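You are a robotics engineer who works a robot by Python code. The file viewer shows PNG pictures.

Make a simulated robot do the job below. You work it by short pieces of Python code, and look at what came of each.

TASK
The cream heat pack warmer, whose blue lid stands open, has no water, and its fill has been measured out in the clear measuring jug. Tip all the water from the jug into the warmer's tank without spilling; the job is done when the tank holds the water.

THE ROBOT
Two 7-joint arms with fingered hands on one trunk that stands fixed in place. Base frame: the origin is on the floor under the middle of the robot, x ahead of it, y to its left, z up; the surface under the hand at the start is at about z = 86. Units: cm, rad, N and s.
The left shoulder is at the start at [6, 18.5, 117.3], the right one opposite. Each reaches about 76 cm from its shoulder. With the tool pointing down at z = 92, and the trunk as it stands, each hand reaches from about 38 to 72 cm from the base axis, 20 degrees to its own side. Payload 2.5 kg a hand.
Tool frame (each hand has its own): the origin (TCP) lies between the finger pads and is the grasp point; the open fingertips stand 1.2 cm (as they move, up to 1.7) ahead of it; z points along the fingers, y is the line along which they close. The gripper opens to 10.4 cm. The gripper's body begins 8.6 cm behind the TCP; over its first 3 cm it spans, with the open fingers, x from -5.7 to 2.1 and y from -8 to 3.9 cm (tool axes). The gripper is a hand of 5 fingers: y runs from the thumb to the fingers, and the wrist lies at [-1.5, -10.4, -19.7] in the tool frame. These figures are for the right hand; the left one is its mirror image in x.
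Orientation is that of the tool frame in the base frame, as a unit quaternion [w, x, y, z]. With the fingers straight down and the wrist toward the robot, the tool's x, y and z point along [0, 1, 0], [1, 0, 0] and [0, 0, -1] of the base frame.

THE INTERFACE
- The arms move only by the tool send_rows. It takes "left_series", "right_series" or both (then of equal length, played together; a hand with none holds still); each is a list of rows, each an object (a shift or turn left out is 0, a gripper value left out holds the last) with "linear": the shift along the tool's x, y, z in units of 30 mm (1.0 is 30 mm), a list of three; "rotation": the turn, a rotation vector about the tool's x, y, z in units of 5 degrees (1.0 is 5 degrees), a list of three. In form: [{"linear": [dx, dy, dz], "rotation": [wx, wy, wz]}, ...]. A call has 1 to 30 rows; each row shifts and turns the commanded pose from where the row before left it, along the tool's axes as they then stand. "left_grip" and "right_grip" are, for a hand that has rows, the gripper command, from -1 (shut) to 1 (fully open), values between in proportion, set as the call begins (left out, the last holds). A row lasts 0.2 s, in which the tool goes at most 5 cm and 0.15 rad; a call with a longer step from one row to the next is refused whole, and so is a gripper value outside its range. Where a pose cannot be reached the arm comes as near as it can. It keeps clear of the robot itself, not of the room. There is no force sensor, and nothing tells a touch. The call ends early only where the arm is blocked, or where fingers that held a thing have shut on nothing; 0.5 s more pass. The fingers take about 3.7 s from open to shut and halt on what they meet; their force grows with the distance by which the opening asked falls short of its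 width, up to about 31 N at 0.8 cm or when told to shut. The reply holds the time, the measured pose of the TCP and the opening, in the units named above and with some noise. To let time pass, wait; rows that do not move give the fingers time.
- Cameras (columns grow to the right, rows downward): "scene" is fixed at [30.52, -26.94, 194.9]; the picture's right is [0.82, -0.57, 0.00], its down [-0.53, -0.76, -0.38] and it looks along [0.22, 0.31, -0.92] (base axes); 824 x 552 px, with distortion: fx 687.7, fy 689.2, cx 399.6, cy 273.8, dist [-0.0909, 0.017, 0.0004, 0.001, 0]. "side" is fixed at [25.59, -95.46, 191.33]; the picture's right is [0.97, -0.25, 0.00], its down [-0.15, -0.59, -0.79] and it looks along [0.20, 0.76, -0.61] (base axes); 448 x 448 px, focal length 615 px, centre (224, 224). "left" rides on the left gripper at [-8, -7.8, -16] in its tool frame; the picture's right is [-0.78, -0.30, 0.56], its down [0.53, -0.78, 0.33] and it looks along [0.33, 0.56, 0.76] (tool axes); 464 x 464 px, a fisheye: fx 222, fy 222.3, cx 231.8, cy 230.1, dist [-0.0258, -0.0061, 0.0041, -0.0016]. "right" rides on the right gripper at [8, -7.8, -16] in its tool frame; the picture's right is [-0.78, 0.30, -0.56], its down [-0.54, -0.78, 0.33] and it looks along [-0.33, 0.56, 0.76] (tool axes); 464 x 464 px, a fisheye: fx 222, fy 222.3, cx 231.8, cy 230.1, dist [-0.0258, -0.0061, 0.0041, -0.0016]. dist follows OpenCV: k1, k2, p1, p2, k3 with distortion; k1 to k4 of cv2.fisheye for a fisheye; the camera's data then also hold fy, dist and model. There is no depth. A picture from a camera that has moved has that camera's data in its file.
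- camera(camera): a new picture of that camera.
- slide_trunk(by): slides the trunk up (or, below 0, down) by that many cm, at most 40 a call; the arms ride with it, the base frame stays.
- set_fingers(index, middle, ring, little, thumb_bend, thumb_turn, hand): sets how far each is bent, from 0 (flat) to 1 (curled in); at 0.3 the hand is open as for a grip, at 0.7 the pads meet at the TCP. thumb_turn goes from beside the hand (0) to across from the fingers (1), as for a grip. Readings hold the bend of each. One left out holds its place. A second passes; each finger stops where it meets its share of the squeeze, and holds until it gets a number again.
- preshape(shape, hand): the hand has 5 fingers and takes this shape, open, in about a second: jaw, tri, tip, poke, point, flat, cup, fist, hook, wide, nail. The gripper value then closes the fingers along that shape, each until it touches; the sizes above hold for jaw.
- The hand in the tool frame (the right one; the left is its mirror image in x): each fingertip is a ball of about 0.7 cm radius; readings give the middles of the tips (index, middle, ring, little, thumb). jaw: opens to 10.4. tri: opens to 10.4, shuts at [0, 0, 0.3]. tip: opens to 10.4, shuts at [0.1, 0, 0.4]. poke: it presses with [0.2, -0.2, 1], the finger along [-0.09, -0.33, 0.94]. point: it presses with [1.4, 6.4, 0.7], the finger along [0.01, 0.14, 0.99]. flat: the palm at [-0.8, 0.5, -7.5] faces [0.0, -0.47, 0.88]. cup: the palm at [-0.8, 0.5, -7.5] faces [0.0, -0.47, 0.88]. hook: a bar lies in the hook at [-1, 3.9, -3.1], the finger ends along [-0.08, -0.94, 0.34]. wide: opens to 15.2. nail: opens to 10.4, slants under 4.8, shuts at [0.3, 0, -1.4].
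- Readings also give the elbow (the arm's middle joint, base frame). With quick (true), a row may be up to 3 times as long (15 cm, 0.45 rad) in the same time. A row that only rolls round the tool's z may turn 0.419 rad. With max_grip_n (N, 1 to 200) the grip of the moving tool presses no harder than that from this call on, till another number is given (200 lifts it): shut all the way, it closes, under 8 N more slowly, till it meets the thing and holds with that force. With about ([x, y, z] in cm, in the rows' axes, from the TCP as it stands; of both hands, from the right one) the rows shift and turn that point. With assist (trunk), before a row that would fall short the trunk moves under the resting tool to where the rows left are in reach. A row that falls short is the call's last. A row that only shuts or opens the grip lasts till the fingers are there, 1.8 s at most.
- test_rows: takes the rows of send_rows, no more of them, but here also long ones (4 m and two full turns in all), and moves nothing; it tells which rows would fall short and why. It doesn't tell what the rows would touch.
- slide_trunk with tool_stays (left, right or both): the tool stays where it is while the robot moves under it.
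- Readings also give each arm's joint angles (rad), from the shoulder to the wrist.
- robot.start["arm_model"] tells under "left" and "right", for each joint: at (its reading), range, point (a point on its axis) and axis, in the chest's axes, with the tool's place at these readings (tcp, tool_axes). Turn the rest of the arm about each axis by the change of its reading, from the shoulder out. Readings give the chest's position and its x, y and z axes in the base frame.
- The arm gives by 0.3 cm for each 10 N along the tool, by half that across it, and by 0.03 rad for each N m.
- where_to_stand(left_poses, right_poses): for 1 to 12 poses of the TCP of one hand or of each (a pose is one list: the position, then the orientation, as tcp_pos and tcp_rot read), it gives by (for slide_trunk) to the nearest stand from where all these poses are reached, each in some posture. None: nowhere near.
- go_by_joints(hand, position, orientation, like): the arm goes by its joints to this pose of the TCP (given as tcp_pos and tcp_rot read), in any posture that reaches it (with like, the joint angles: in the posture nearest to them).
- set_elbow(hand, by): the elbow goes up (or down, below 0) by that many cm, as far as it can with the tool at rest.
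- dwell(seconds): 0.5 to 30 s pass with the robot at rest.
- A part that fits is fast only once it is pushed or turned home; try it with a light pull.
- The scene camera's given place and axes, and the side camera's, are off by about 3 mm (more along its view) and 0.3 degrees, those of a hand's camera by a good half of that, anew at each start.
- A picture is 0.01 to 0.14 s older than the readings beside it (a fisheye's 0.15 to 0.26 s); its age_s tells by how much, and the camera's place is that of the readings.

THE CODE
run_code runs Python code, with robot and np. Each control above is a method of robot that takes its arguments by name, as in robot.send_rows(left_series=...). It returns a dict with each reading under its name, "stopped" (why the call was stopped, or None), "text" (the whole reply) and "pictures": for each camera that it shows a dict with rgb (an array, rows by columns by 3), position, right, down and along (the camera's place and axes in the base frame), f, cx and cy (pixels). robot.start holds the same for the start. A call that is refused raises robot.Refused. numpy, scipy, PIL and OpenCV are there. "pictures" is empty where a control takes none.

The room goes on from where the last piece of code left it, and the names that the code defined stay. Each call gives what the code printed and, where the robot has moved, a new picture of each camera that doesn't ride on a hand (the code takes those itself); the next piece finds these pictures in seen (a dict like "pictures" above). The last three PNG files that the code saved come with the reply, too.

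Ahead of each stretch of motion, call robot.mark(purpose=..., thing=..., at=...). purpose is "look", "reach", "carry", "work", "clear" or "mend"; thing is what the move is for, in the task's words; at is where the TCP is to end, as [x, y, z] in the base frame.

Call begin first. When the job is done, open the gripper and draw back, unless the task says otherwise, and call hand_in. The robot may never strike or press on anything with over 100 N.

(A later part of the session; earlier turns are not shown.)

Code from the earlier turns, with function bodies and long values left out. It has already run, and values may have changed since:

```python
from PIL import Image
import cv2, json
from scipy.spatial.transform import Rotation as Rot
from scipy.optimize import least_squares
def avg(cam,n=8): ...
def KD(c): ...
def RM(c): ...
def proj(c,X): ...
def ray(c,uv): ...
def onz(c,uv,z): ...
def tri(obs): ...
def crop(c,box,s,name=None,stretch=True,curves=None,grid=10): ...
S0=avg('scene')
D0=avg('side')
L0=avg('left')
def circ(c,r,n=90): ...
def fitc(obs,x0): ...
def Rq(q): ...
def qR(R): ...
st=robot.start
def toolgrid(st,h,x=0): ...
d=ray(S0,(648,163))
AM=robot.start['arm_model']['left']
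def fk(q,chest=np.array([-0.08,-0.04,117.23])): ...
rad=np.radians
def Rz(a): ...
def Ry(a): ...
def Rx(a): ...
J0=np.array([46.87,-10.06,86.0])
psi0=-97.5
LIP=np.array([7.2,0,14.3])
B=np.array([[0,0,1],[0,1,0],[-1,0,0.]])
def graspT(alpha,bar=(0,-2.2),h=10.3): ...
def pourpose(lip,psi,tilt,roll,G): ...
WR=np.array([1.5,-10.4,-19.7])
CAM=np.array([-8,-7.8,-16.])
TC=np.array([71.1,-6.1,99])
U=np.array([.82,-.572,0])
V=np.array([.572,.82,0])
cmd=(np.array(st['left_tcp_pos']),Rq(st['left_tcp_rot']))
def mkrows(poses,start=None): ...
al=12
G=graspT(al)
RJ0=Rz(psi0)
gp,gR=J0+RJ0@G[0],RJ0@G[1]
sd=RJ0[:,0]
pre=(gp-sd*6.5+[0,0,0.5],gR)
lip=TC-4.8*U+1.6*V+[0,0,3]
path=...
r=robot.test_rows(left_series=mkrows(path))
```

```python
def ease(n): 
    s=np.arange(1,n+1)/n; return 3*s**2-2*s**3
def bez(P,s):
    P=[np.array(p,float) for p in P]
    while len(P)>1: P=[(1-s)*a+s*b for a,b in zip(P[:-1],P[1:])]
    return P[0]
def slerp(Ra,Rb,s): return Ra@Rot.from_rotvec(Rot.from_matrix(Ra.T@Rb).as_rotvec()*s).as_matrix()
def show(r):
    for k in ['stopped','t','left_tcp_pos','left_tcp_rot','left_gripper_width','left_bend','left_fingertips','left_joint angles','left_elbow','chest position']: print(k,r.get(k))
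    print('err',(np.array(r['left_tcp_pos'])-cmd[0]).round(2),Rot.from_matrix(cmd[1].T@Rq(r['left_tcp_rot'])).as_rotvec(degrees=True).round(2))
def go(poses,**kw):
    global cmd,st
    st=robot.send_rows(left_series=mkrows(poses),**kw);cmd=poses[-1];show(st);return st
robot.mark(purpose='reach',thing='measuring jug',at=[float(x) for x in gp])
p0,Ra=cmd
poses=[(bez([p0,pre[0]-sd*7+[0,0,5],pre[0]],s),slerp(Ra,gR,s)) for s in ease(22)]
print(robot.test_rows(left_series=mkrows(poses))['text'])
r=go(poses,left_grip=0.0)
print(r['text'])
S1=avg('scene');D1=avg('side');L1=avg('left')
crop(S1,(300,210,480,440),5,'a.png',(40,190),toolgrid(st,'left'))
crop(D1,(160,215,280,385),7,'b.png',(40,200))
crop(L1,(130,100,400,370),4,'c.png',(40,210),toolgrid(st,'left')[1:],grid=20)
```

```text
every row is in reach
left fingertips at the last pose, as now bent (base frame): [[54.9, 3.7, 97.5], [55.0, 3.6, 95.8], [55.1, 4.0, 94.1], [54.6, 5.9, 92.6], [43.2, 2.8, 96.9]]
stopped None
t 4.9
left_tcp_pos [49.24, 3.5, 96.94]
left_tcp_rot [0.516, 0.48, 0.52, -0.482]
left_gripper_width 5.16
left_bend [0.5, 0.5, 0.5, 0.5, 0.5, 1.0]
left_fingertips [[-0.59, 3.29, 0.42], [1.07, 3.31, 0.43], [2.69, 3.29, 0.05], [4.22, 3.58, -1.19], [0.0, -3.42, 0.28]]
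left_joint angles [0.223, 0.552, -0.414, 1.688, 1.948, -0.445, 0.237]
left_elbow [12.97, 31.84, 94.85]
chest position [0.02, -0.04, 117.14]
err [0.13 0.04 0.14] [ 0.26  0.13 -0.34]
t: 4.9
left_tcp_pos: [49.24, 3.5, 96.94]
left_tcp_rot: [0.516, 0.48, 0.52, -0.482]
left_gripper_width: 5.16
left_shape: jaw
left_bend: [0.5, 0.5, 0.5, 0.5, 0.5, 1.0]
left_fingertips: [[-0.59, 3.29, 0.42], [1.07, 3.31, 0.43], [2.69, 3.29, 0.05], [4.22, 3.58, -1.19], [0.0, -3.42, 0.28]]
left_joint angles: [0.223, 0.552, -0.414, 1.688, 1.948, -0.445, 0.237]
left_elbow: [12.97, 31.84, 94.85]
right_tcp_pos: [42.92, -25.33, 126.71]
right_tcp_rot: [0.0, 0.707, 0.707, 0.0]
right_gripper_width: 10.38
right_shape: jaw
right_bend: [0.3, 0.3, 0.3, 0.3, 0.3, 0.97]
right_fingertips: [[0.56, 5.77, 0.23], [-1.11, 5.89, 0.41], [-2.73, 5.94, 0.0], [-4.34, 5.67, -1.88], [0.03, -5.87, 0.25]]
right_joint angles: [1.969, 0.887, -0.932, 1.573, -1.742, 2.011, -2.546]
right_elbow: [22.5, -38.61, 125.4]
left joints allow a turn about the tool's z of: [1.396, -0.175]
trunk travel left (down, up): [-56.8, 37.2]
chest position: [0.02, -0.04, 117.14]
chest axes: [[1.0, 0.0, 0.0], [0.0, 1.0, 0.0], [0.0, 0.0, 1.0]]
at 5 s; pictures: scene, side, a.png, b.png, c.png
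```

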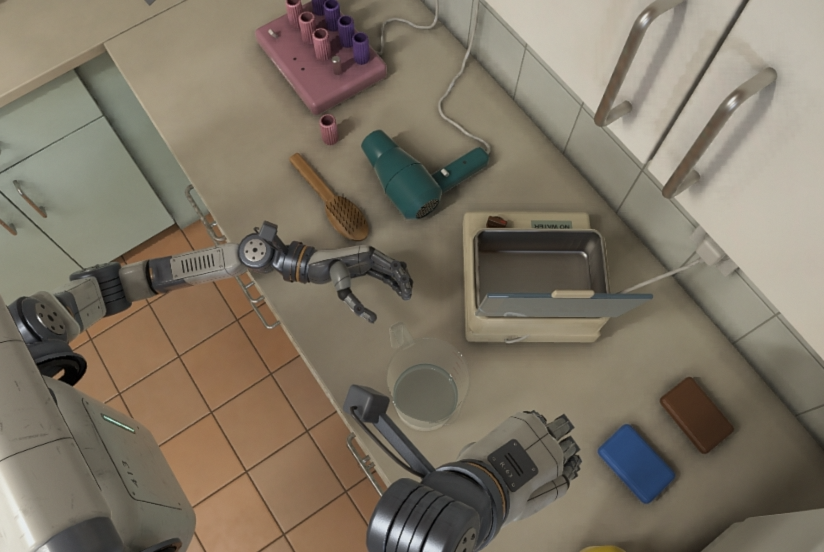

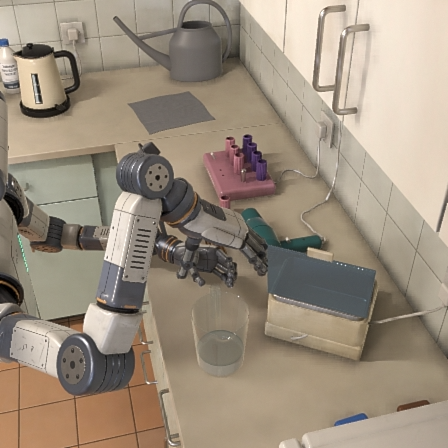

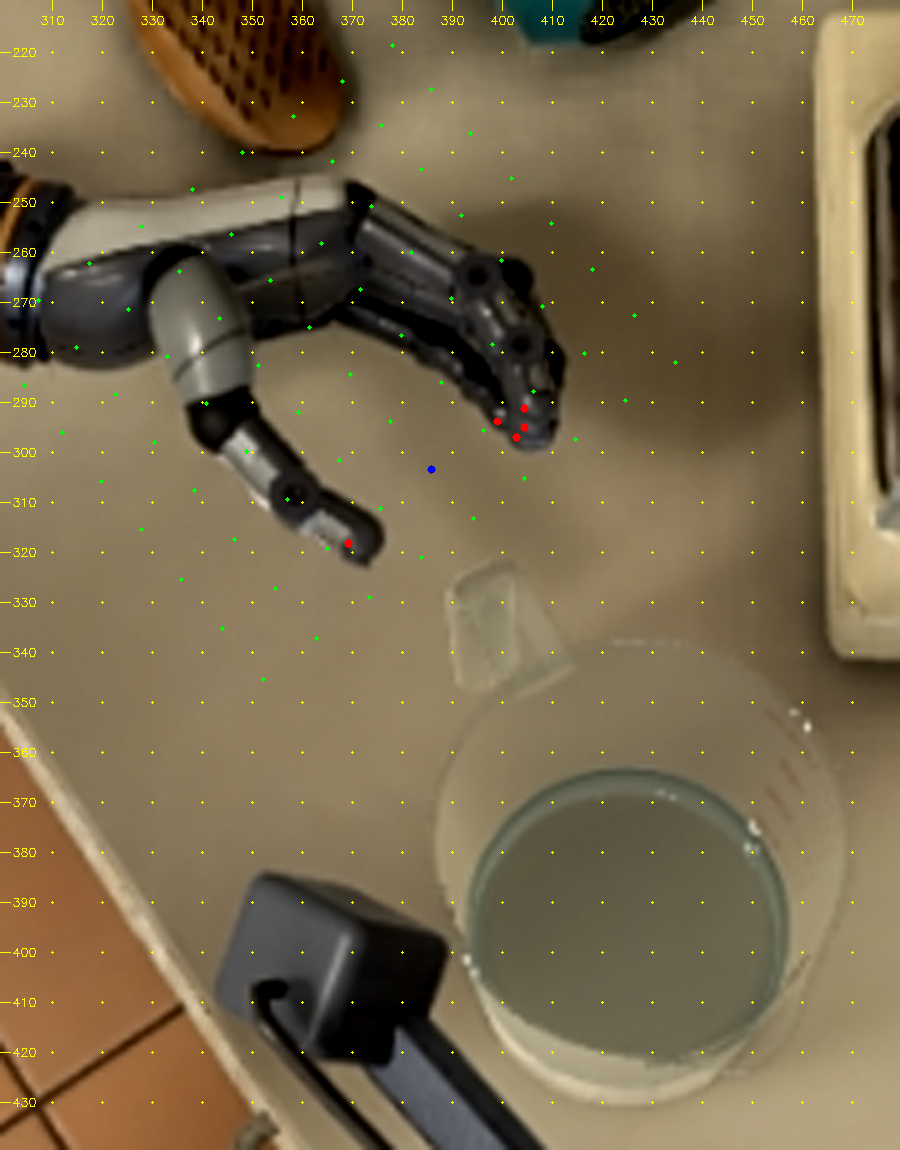

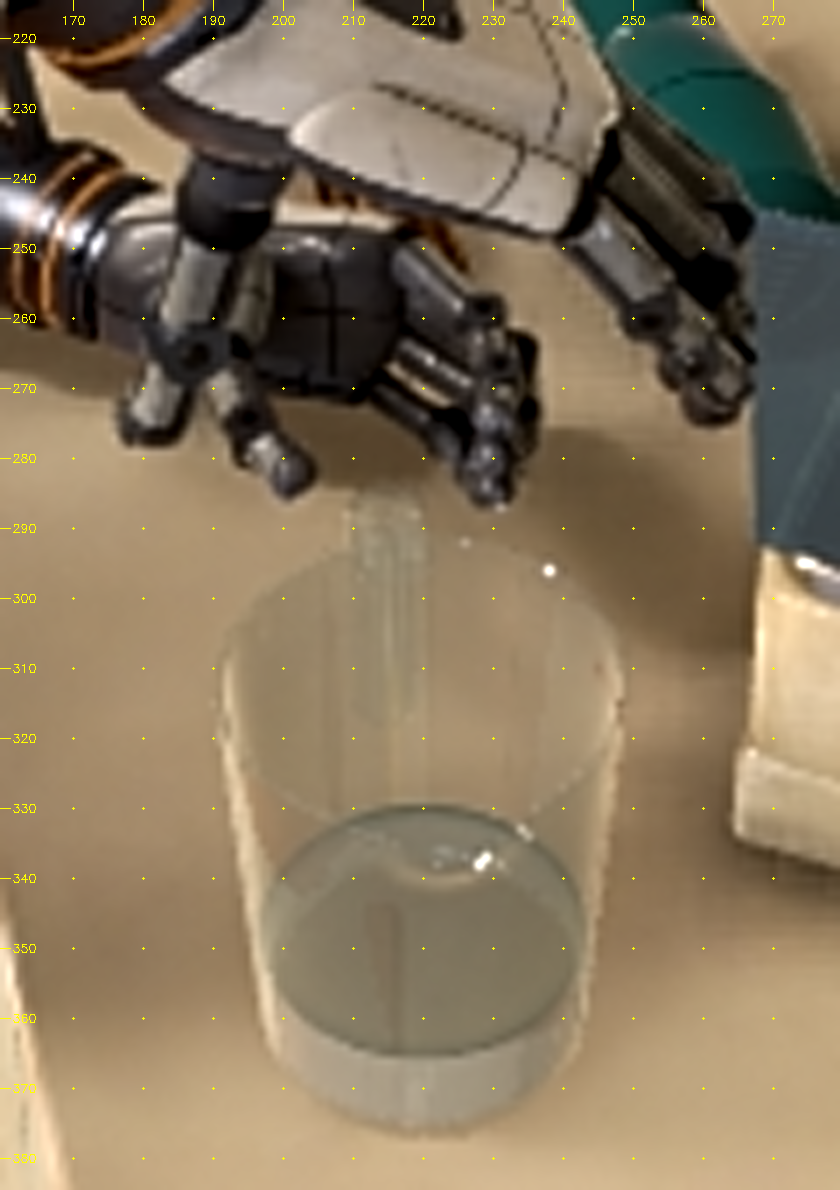

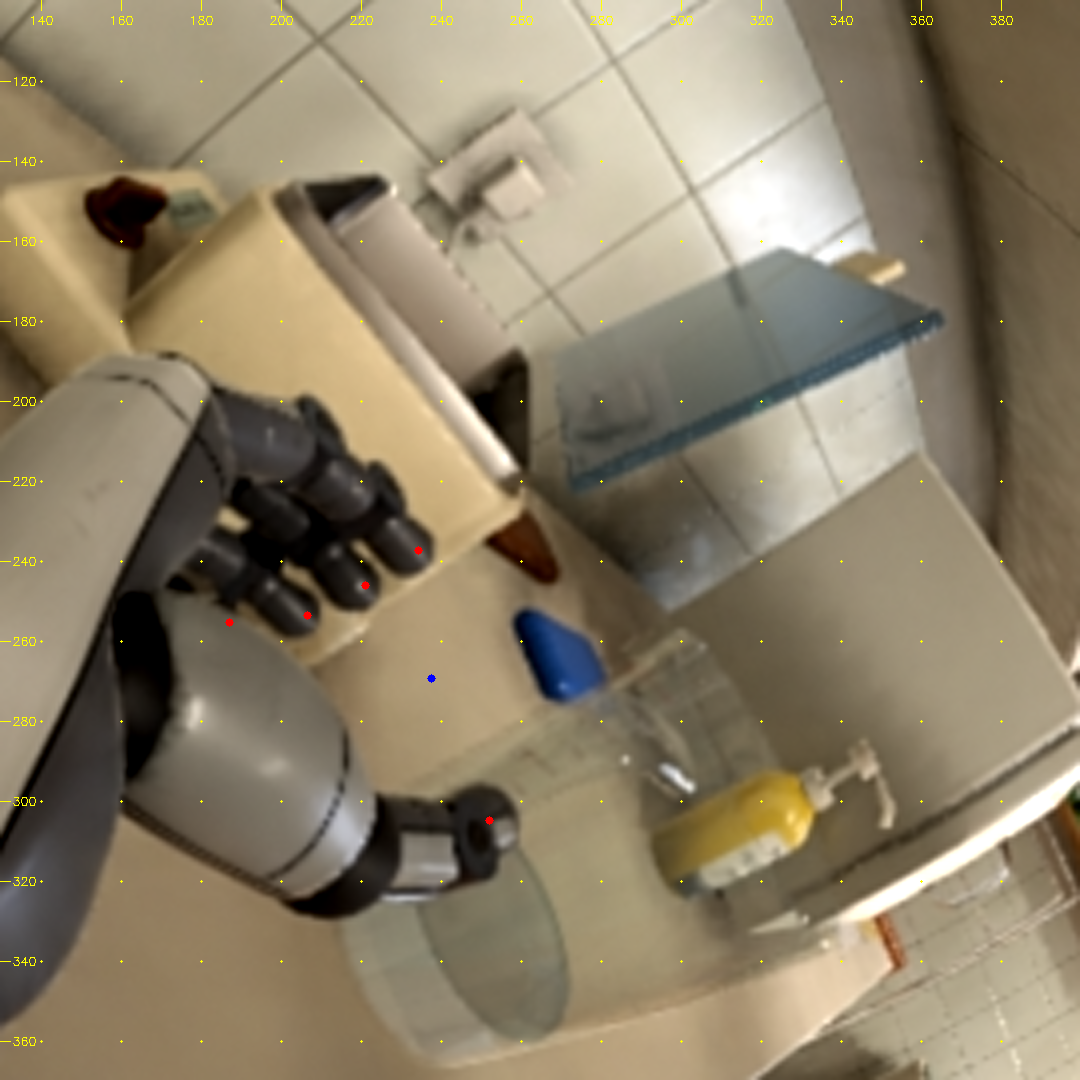

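```python
def rect(c,st,x=0,yr=(-12,10),zr=(-14,12),s=36,rng=(30,180),pts=None):
    p=np.array(st['left_tcp_pos']);R=Rq(st['left_tcp_rot'])
    ys=np.arange(yr[0],yr[1],1/s);zs=np.arange(zr[0],zr[1],1/s)
    Y,Z=np.meshgrid(ys,zs);X=np.c_[np.full(Y.size,x),Y.ravel(),Z.ravel()]@R.T+p
    uv=proj(c,X).astype(np.float32).reshape(*Y.shape,2)
    im=cv2.remap(c['rgbf'].astype(np.float32),uv[...,0],uv[...,1],cv2.INTER_CUBIC)
    im=((((im-rng[0])/(rng[1]-rng[0])).clip(0,1))**0.8*255).astype(np.uint8).copy()
    f=lambda y,z:(int((y-yr[0])*s),int((z-zr[0])*s))
    for y in range(yr[0],yr[1]):
        if y%2==0: cv2.putText(im,str(y),(f(y,0)[0]-8,14),0,.45,(255,255,0),1)
        for z in range(zr[0],zr[1]): cv2.circle(im,f(y,z),2 if y%2==0 and z%2==0 else 1,(0,255,0),-1)
    for z in range(zr[0],zr[1],2): cv2.putText(im,str(z),(2,f(0,z)[1]+4),0,.45,(255,255,0),1)
    for t in st['left_fingertips']: cv2.circle(im,f(t[1],t[2]),4,(255,0,0),-1)
    for t in (pts if pts is not None else []): cv2.circle(im,f(t[0],t[1]),2,(0,255,255),-1)
    return im
st1=st
Image.fromarray(rect(S1,st1,-0.6,rng=(10,170))).save('a.png')
st=robot.preshape(shape='hook',hand='left');show(st)
S2=avg('scene');D2=avg('side');L2=avg('left');st2=st
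Image.fromarray(rect(S2,st2,-0.6,rng=(10,170))).save('b.png')
crop(L2,(130,150,370,390),5,'c.png',(40,210),toolgrid(st,'left')[1:],grid=20);
```

```text
stopped None
t 6.5
left_tcp_pos [49.24, 3.5, 96.94]
left_tcp_rot [0.516, 0.48, 0.521, -0.482]
left_gripper_width 4.01
left_bend [0.58, 0.51, 0.54, 0.62, 0.78, 0.14]
left_fingertips [[-0.77, 3.38, -1.61], [0.97, 3.82, -0.85], [2.99, 3.37, -1.28], [4.8, 2.5, -2.84], [-4.93, 4.83, -4.15]]
left_joint angles [0.223, 0.552, -0.415, 1.689, 1.946, -0.445, 0.239]
left_elbow [13.06, 31.76, 94.84]
chest position [0.02, -0.04, 117.14]
err [0.13 0.04 0.14] [ 0.2   0.19 -0.39]
at 6 s; pictures: scene, side, a.png, b.png, c.png
```

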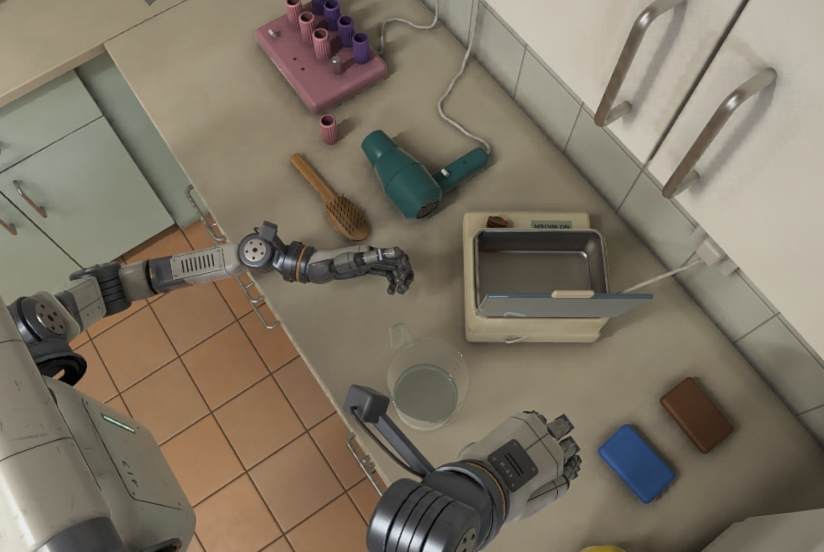

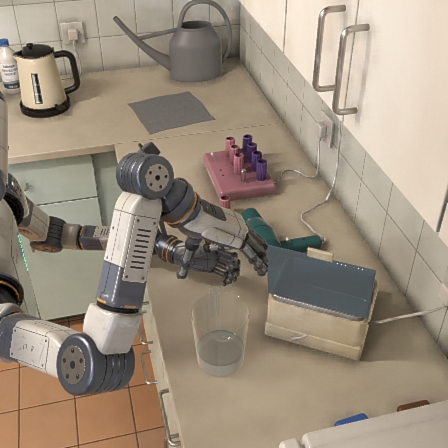

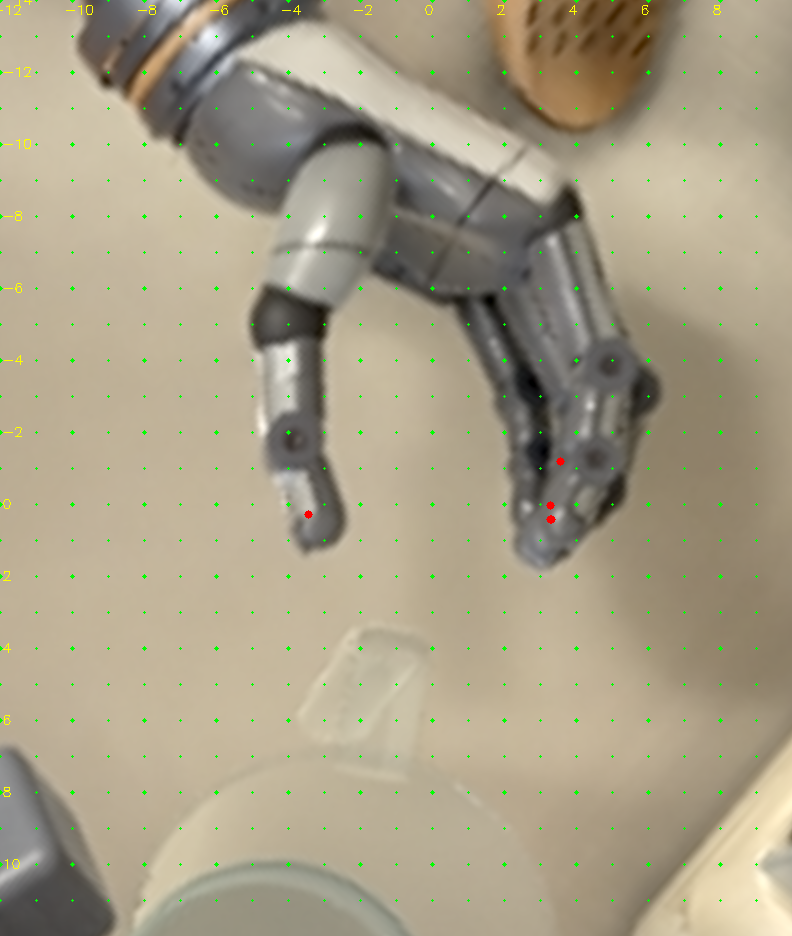

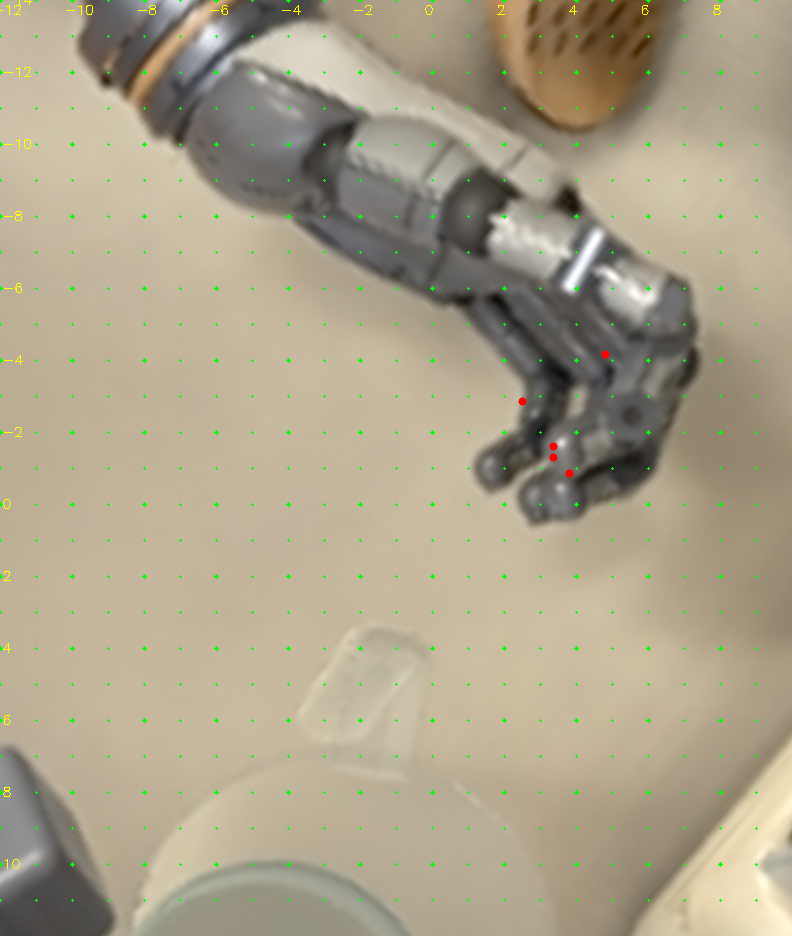

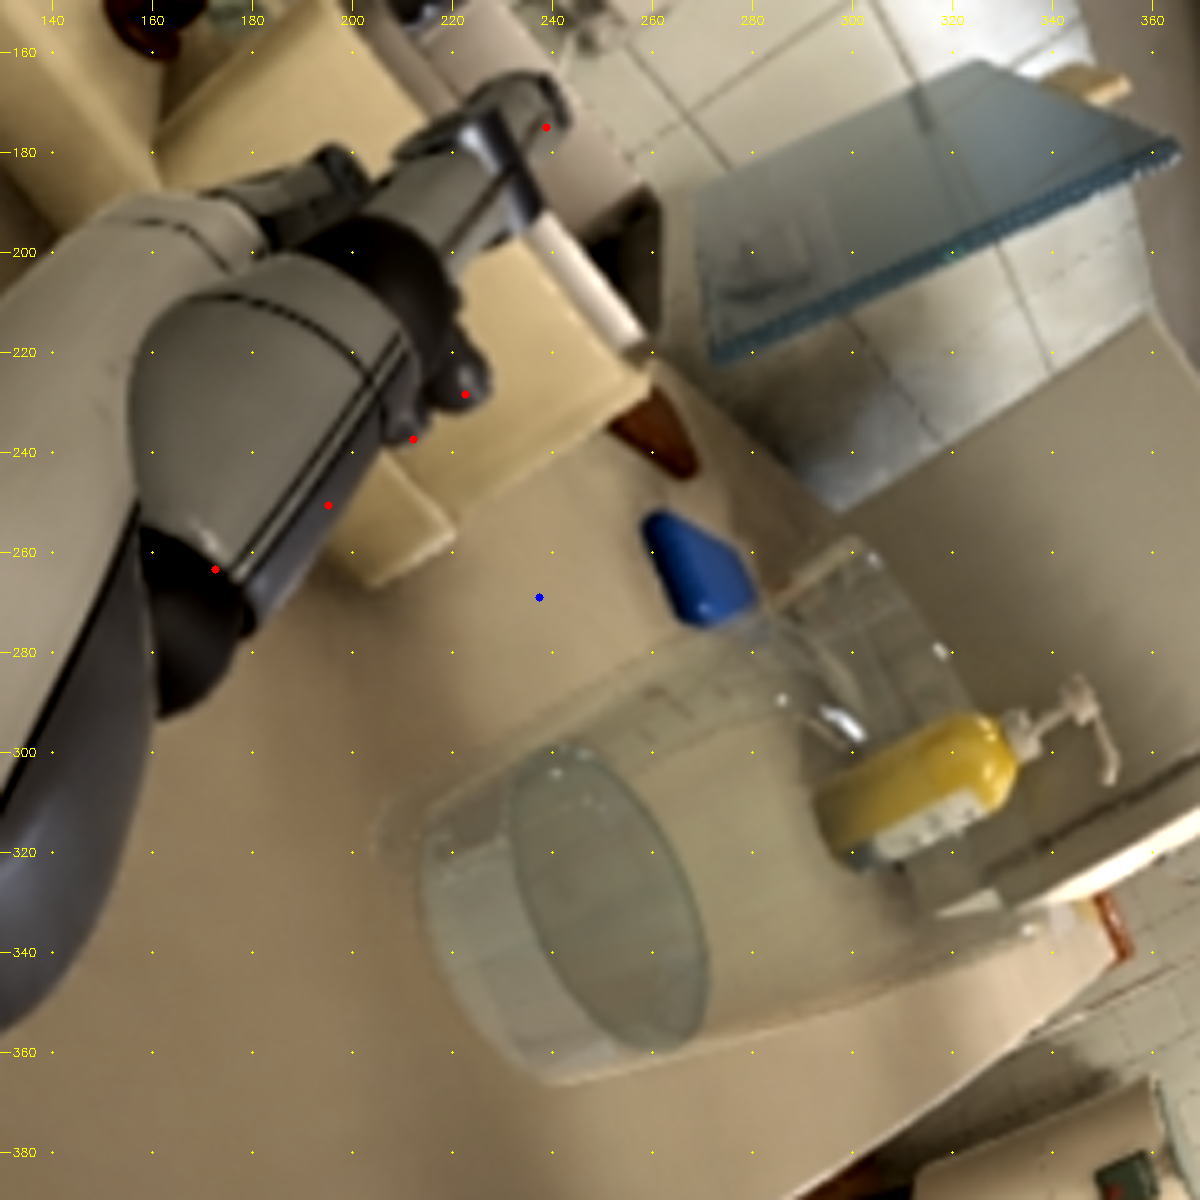

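```python
def virt(c,target,f,size=(900,900),up=(0,0,1)):
    a=np.array(target,float)-c['position'];a/=np.linalg.norm(a);r=np.cross(a,up);r/=np.linalg.norm(r);d=np.cross(a,r)
    W,H=size;u,v=np.meshgrid(np.arange(W)-W/2,np.arange(H)-H/2)
    X=c['position']+a*f+u.reshape(-1,1)*r+v.reshape(-1,1)*d
    uv=proj(c,X).astype(np.float32).reshape(H,W,2)
    im=cv2.remap(c.get('rgbf',c['rgb']).astype(np.float32),uv[...,0],uv[...,1],cv2.INTER_CUBIC)
    return dict(position=c['position'],right=r,down=d,along=a,f=f,cx=W/2,cy=H/2,rgbf=im,rgb=im.clip(0,255).astype(np.uint8))
def hp(c,sig=25,g=5):
    c=dict(c);im=c['rgbf'].astype(np.float32);c['rgbf']=128+g*(im-cv2.GaussianBlur(im,(0,0),sig));return c
def line(a,b,n=14): return np.linspace(a,b,n)
def jugmodel(o,RJ,handle=True):
    rim=circ([0,0,14.5],5.9,60);base=circ([0,0,0],4.85,60)
    h=np.vstack([line([-9.4,y,3.0],[-9.4,y,12.4]) for y in (-1,1)]+[line([-9.4,y,12.6],[-5.8,y,12.8],9) for y in (-1,1)])
    T=lambda X:o+np.atleast_2d(X)@RJ.T
    return [(T(rim),(255,0,0)),(T(base),(255,0,255)),(T(LIP),(0,0,255))]+([(T(h),(0,255,255))] if handle else [])
L2=avg('left',24)
v=virt(L2,[47.5,-3,94],1000)
a=crop(hp(v),(0,0,900,900),1,None,False,grid=0);b=crop(v,(0,0,900,900),1,None,(90,200),jugmodel(J0,RJ0),grid=100)
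Image.fromarray(np.hstack([a,b])).save('a.png')
R2=avg('right',16);S2=avg('scene',16)
v2=virt(R2,[47.5,-3,94],2500);v3=virt(S2,[47.5,-3,94],5000)
Image.fromarray(np.hstack([crop(x,(0,0,900,900),1,None,(90,190),jugmodel(J0,RJ0)+toolgrid(st,'left')[1:],grid=100) for x in (v2,v3)])).save('b.png')
v2=virt(L0,[47.5,-3,94],2800);v3=virt(D2,[47.5,-3,94],5000)
Image.fromarray(np.hstack([crop(x,(0,0,900,900),1,None,(90,190),jugmodel(J0,RJ0),grid=100) for x in (v2,v3)])).save('c.png')
```

```text
at 6 s; pictures: a.png, b.png, c.png
```

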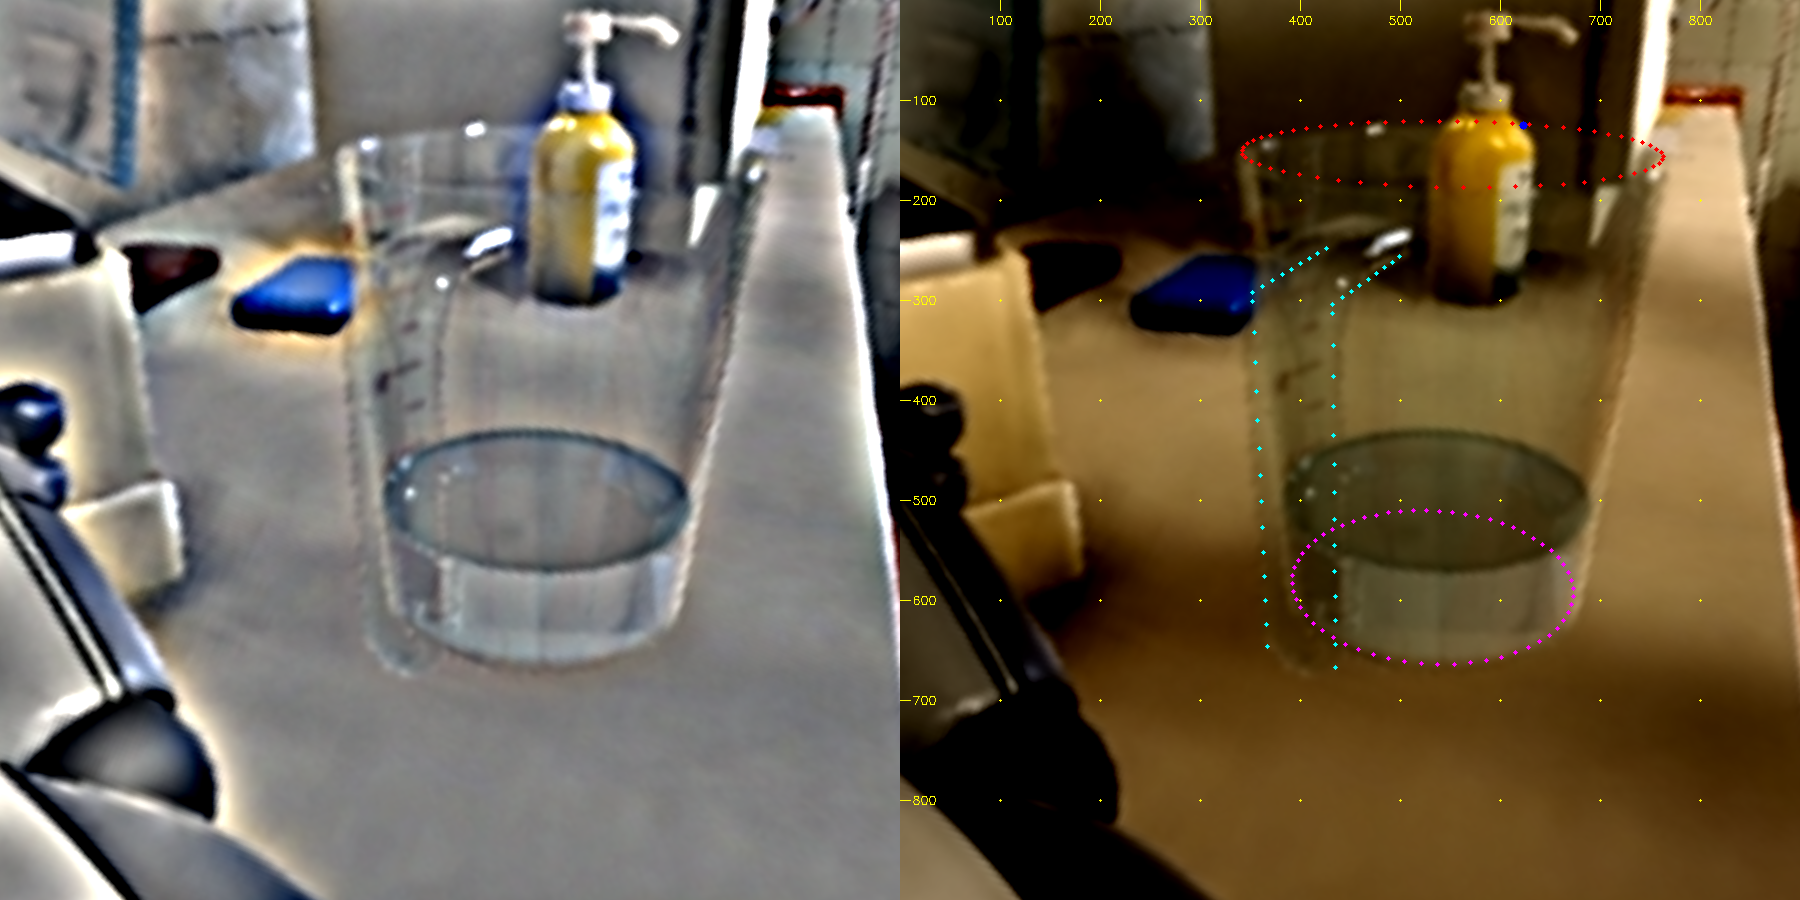

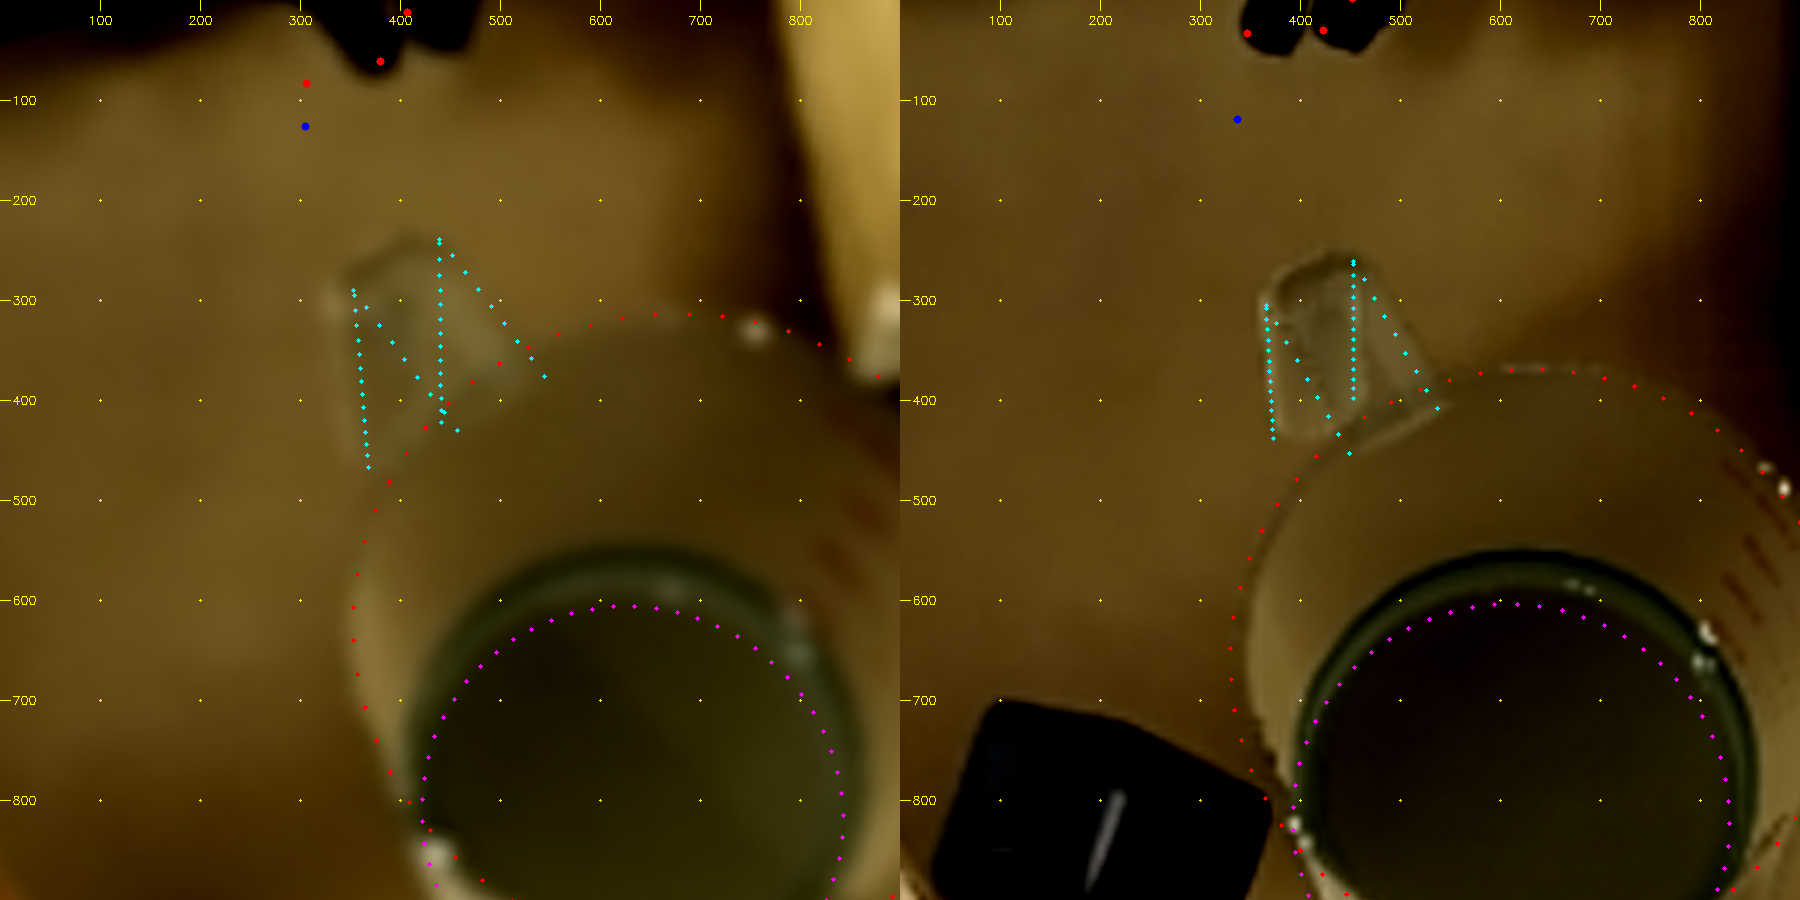

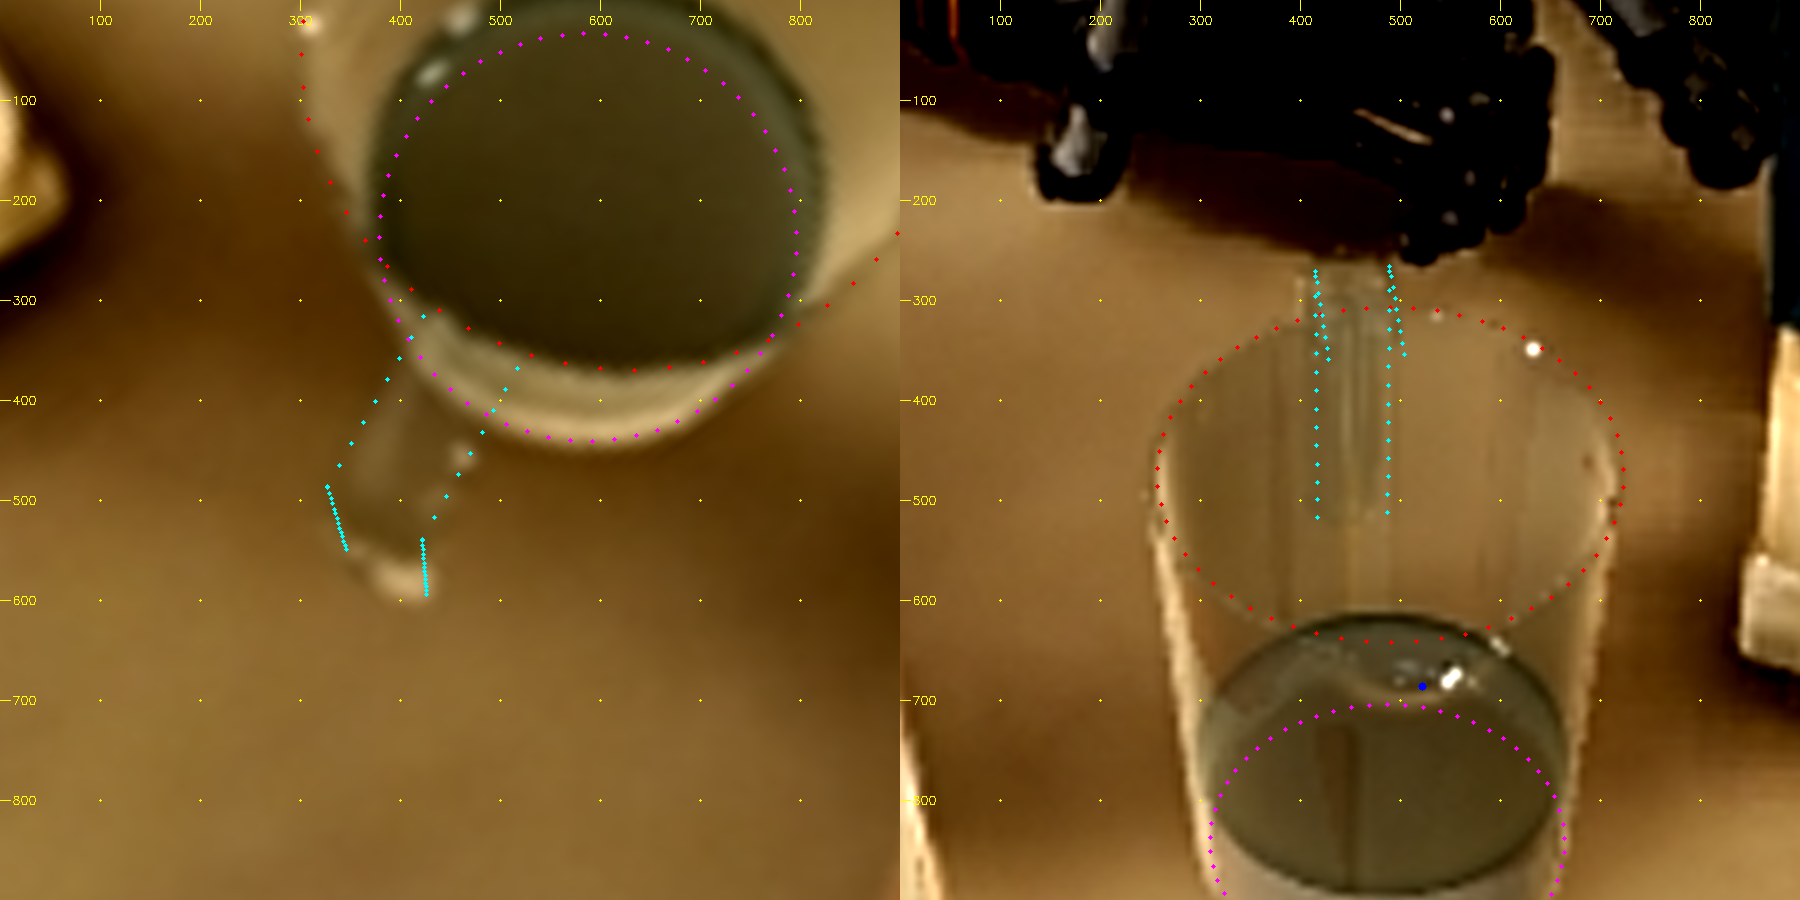

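```python
p_=np.array(st['left_tcp_pos']);R_=Rq(st['left_tcp_rot'])
def t2(yz,uv):
    X,e=tri([(S2,proj(S2,p_+R_@np.array([-0.6,*yz]))[0]),(L2,uv)]);return (R_.T@(X-p_)).round(2),e
print('thumb mcp',t2((1.3,-8.1),(206,208)));print('thumb ip',t2((4.2,-6.8),(229,185)));print('thumb mid meta',t2((-0.8,-9.3),(186,228)))
al=38;G=graspT(al,(0.7,-6.15),10.5)
gp,gR=J0+RJ0@G[0],RJ0@G[1]
bar0=(cmd[1].T@(J0+RJ0@np.array([-9.35,0,10.8])-cmd[0]))[1:];print(bar0)
poses=[]
for s in ease(13):
    g=graspT(12+(al-12)*min(1,s/0.9),bez([bar0,(-1.2,-3.6),(0.7,-6.15)],s),10.8-0.3*s);poses.append((J0+RJ0@g[0],RJ0@g[1]))
print(gp,gp+gR@WR)
lip=TC-4*U+1.8*V+[0,0,3]
for psi,roll in [(-90,0),(-100,0),(-110,0)]:
    path=poses+[(gp+[0,3,8],gR),pourpose([50,-2,108],-95,5,0,G),pourpose([62,2,110],psi,30,roll,G),pourpose(lip+[0,0,1],psi,60,roll,G),pourpose(lip,psi,90,roll,G),pourpose(lip,psi,106,roll,G)]
    p,R=path[-1];print(psi,roll,p+R@WR,p+R@CAM)
    print(robot.test_rows(left_series=mkrows(path))['text'])
```

```text
thumb mcp (array([-2.97,  0.83, -7.28]), [array([ 0.1, -0.7]), array([0.4, 1.7])])
thumb ip (array([-4.28,  3.22, -5.46]), [array([-0.,  0.]), array([-0., -0.])])
thumb mid meta (array([-2.3 , -1.01, -8.76]), [array([ 0.3, -1.2]), array([0.8, 3.5])])
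[-1.35142599  4.1579594 ]
[50.60864042 -6.44428674 96.5       ] [31.6491914   5.25140875 95.        ]
-90 0 [ 51.76046764  -2.86257947 123.06456384] [ 56.08724306 -11.63212453 119.18202678]
left hand would fall short: row 17, 18, 19 (row 17: joint 3, 5 at its end (1 is at the shoulder); short by 8.7 cm and 0.454 rad; another posture of the arm reaches the last pose; with assist the robot looks for a place from which the rows are in reach)
left fingertips at the last pose, as now bent (base frame): [[73.8, -3.5, 116.9], [74.6, -1.7, 117.1], [74.0, 0.1, 117.7], [72.4, 1.8, 118.9], [73.3, -8.2, 118.6]]
-100 0 [5.19286504e+01 1.12917143e-01 1.23064564e+02] [ 54.66687686  -9.27473548 119.18202678]
left hand would fall short: row 18, 19 (row 18: joint 3, 5 at its end (1 is at the shoulder); short by 5.3 cm and 0.489 rad; another posture of the arm reaches the last pose; with assist the robot looks for a place from which the rows are in reach)
left fingertips at the last pose, as now bent (base frame): [[73.5, -4.3, 116.9], [74.6, -2.7, 117.1], [74.4, -0.8, 117.7], [73.0, 1.1, 118.9], [72.2, -8.9, 118.6]]
-110 0 [ 52.61096764   3.01400465 123.06456384] [ 53.67744552  -6.70651647 119.18202678]
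left hand would fall short: row 18 (row 18: joint 3 at its end (1 is at the shoulder); short by 1.4 cm and 0.122 rad; another posture of the arm reaches the last pose; with assist the robot looks for a place from which the rows are in reach)
left fingertips at the last pose, as now bent (base frame): [[73.1, -5.1, 116.9], [74.4, -3.7, 117.1], [74.5, -1.8, 117.7], [73.6, 0.3, 118.9], [71.0, -9.4, 118.6]]
at 6 s; pictures: scene, side
```

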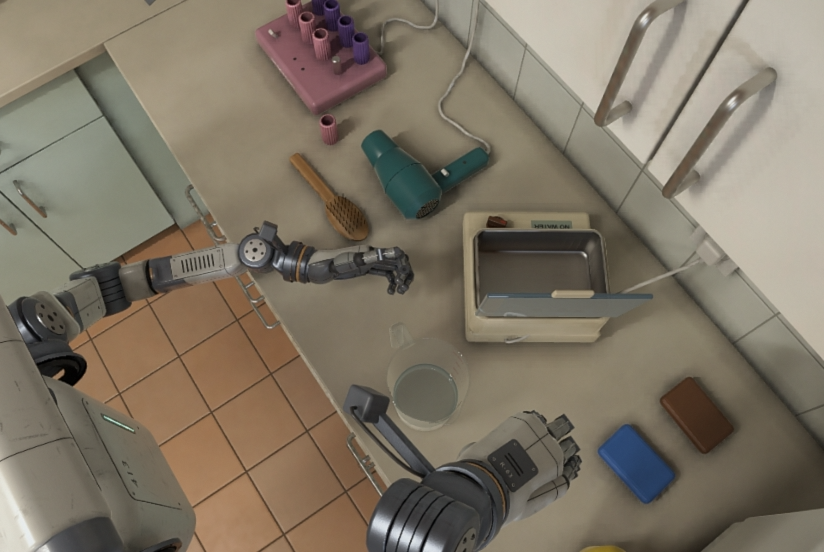

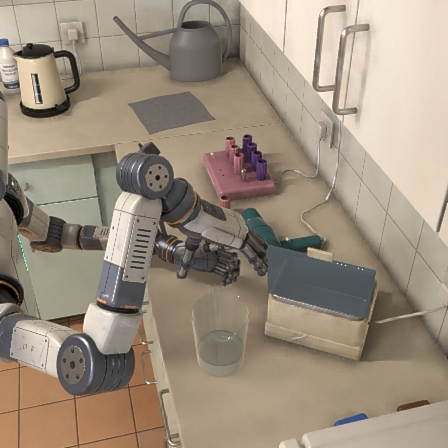

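```python
np.set_printoptions(suppress=True,linewidth=170)
def ikall(p,R,sw,dz=0,q0=None):
    ch=np.array([0,-0.04,117.14+dz]);S=ch+[6,18.5,0]
    w=p+R@WR;a=(w-S)/np.linalg.norm(w-S);dn=np.array([0,0,-1.]);dn=dn-a*(a@dn);dn/=np.linalg.norm(dn);out=np.cross(a,dn)
    q=np.array(q0 if q0 is not None else st['left_joint angles'])
    def res(x):
        qq=q.copy();qq[:4]=x;P=fk(qq,ch)[2];e=P[3]-S
        return np.r_[P[5]-w,10*(np.arctan2(e@out,e@dn)-rad(sw))]
    q[:4]=least_squares(res,q[:4]).x
    best=None
    for j5 in (-2,0,2):
        def res2(x):
            qq=q.copy();qq[4:]=x;return Rot.from_matrix(fk(qq,ch)[1].T@R).as_rotvec()
        s=least_squares(res2,[j5,-0.4,j5-1.7])
        if s.cost<1e-8: best=s.x;break
    x=best
    if x[1]>0: x=np.array([x[0]+np.pi,-x[1],x[2]+np.pi])
    q[4:]=(x+np.pi)%(2*np.pi)-np.pi
    return q,fk(q,ch)[2]
for name,(p,R) in [('now',cmd),('grasp',(gp,gR)),('lift',(gp+[0,3,8],gR)),('c1',pourpose([50,-2,108],-98,5,0,G)),('c2',pourpose([62,2,110],-100,30,0,G)),('p60',pourpose(lip,-100,60,0,G)),('p90',pourpose(lip,-100,90,0,G)),('p106',pourpose(lip,-100,106,0,G))]:
    for sw in (20,35,50,70):
        q,P=ikall(p,R,sw);print(name,sw,q.round(2),P[3].round(1))
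```

```text
now 20 [ 0.14  0.27 -0.12  1.68  1.61 -0.73  0.33] [11.6 25.5 91.6]
now 35 [ 0.18  0.46 -0.31  1.68  1.82 -0.53  0.28] [12.3 29.9 93.4]
now 50 [ 0.28  0.63 -0.54  1.68  2.17 -0.35  0.09] [13.7 33.6 96.1]
now 70 [ 0.51  0.82 -0.93  1.68 -3.04 -0.23 -0.79] [ 16.5  37.2 100.6]
grasp 20 [ 0.19  0.2  -0.71  1.79 -0.77 -0.42  2.58] [12.5 22.6 91.2]
grasp 35 [ 0.34  0.34 -0.92  1.79 -0.87 -0.58  2.88] [15.8 25.9 93. ]
grasp 50 [ 0.53  0.44 -1.16  1.79 -0.88 -0.74  3.09] [19.4 28.3 95.7]
grasp 70 [ 0.82  0.5  -1.52  1.79 -0.83 -0.95 -2.95] [ 24.1  29.6 100.4]
lift 20 [ 0.23  0.22 -0.58  2.05 -0.25 -0.61  2.09] [13.7 23.3 91.6]
lift 35 [ 0.37  0.39 -0.77  2.05 -0.41 -0.69  2.45] [16.6 27.5 94. ]
lift 50 [ 0.56  0.53 -1.    2.05 -0.5  -0.79  2.75] [19.8 30.8 97.3]
lift 70 [ 0.89  0.65 -1.37  2.05 -0.55 -0.94  3.1 ] [ 23.9  33.1 103.1]
c1 20 [ 0.22  0.3  -0.12  1.97  0.62 -0.59  1.28] [13.5 26.3 92.3]
c1 35 [ 0.27  0.51 -0.29  1.97  0.44 -0.48  1.66] [14.1 31.2 94.7]
c1 50 [ 0.37  0.71 -0.5   1.97  0.13 -0.42  2.15] [15.2 35.3 98.1]
c1 70 [ 0.64  0.93 -0.9   1.97 -0.34 -0.45  2.87] [ 17.3  39.2 103.9]
c2 20 [ 0.86  0.33 -0.17  1.39  0.82 -0.8   0.75] [ 26.6  27.  101.8]
c2 35 [ 0.91  0.49 -0.4   1.39  0.89 -0.67  0.92] [ 26.2  30.5 103.7]
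c2 50 [ 1.    0.63 -0.65  1.39  0.94 -0.53  1.1 ] [ 25.8  33.5 106.4]
c2 70 [ 1.22  0.78 -1.07  1.39  0.92 -0.35  1.42] [ 25.6  36.1 111.1]
p60 20 [ 1.12  0.1  -0.34  0.98  0.48 -0.69  0.46] [ 31.1  20.4 107.1]
p60 35 [ 1.17  0.21 -0.58  0.98  0.57 -0.63  0.64] [ 31.2  22.9 108.4]
p60 50 [ 1.25  0.3  -0.84  0.98  0.65 -0.56  0.82] [ 31.4  24.9 110.2]
p60 70 [ 1.4   0.38 -1.2   0.98  0.72 -0.45  1.09] [ 31.5  26.8 113.4]
p90 20 [ 1.24 -0.09 -0.4   0.96  0.06 -0.87  0.31] [ 31.9  15.2 110.1]
p90 35 [ 1.29  0.01 -0.63  0.96  0.18 -0.85  0.47] [ 32.4  17.6 111.3]
p90 50 [ 1.38  0.1  -0.87  0.96  0.31 -0.82  0.63] [ 32.8  19.5 113.2]
p90 70 [ 1.51  0.18 -1.2   0.96  0.47 -0.76  0.84] [ 32.9  21.4 116.3]
p106 20 [ 1.28 -0.22 -0.43  0.86 -0.17 -0.89  0.21] [ 31.6  11.6 111.5]
p106 35 [ 1.34 -0.13 -0.66  0.86 -0.02 -0.9   0.36] [ 32.3  13.7 112.6]
p106 50 [ 1.42 -0.06 -0.89  0.86  0.13 -0.9   0.5 ] [ 32.7  15.4 114.3]
p106 70 [ 1.54  0.02 -1.2   0.86  0.33 -0.86  0.68] [ 33.  17. 117.]
at 6 s; pictures: none, as the robot has not moved
```

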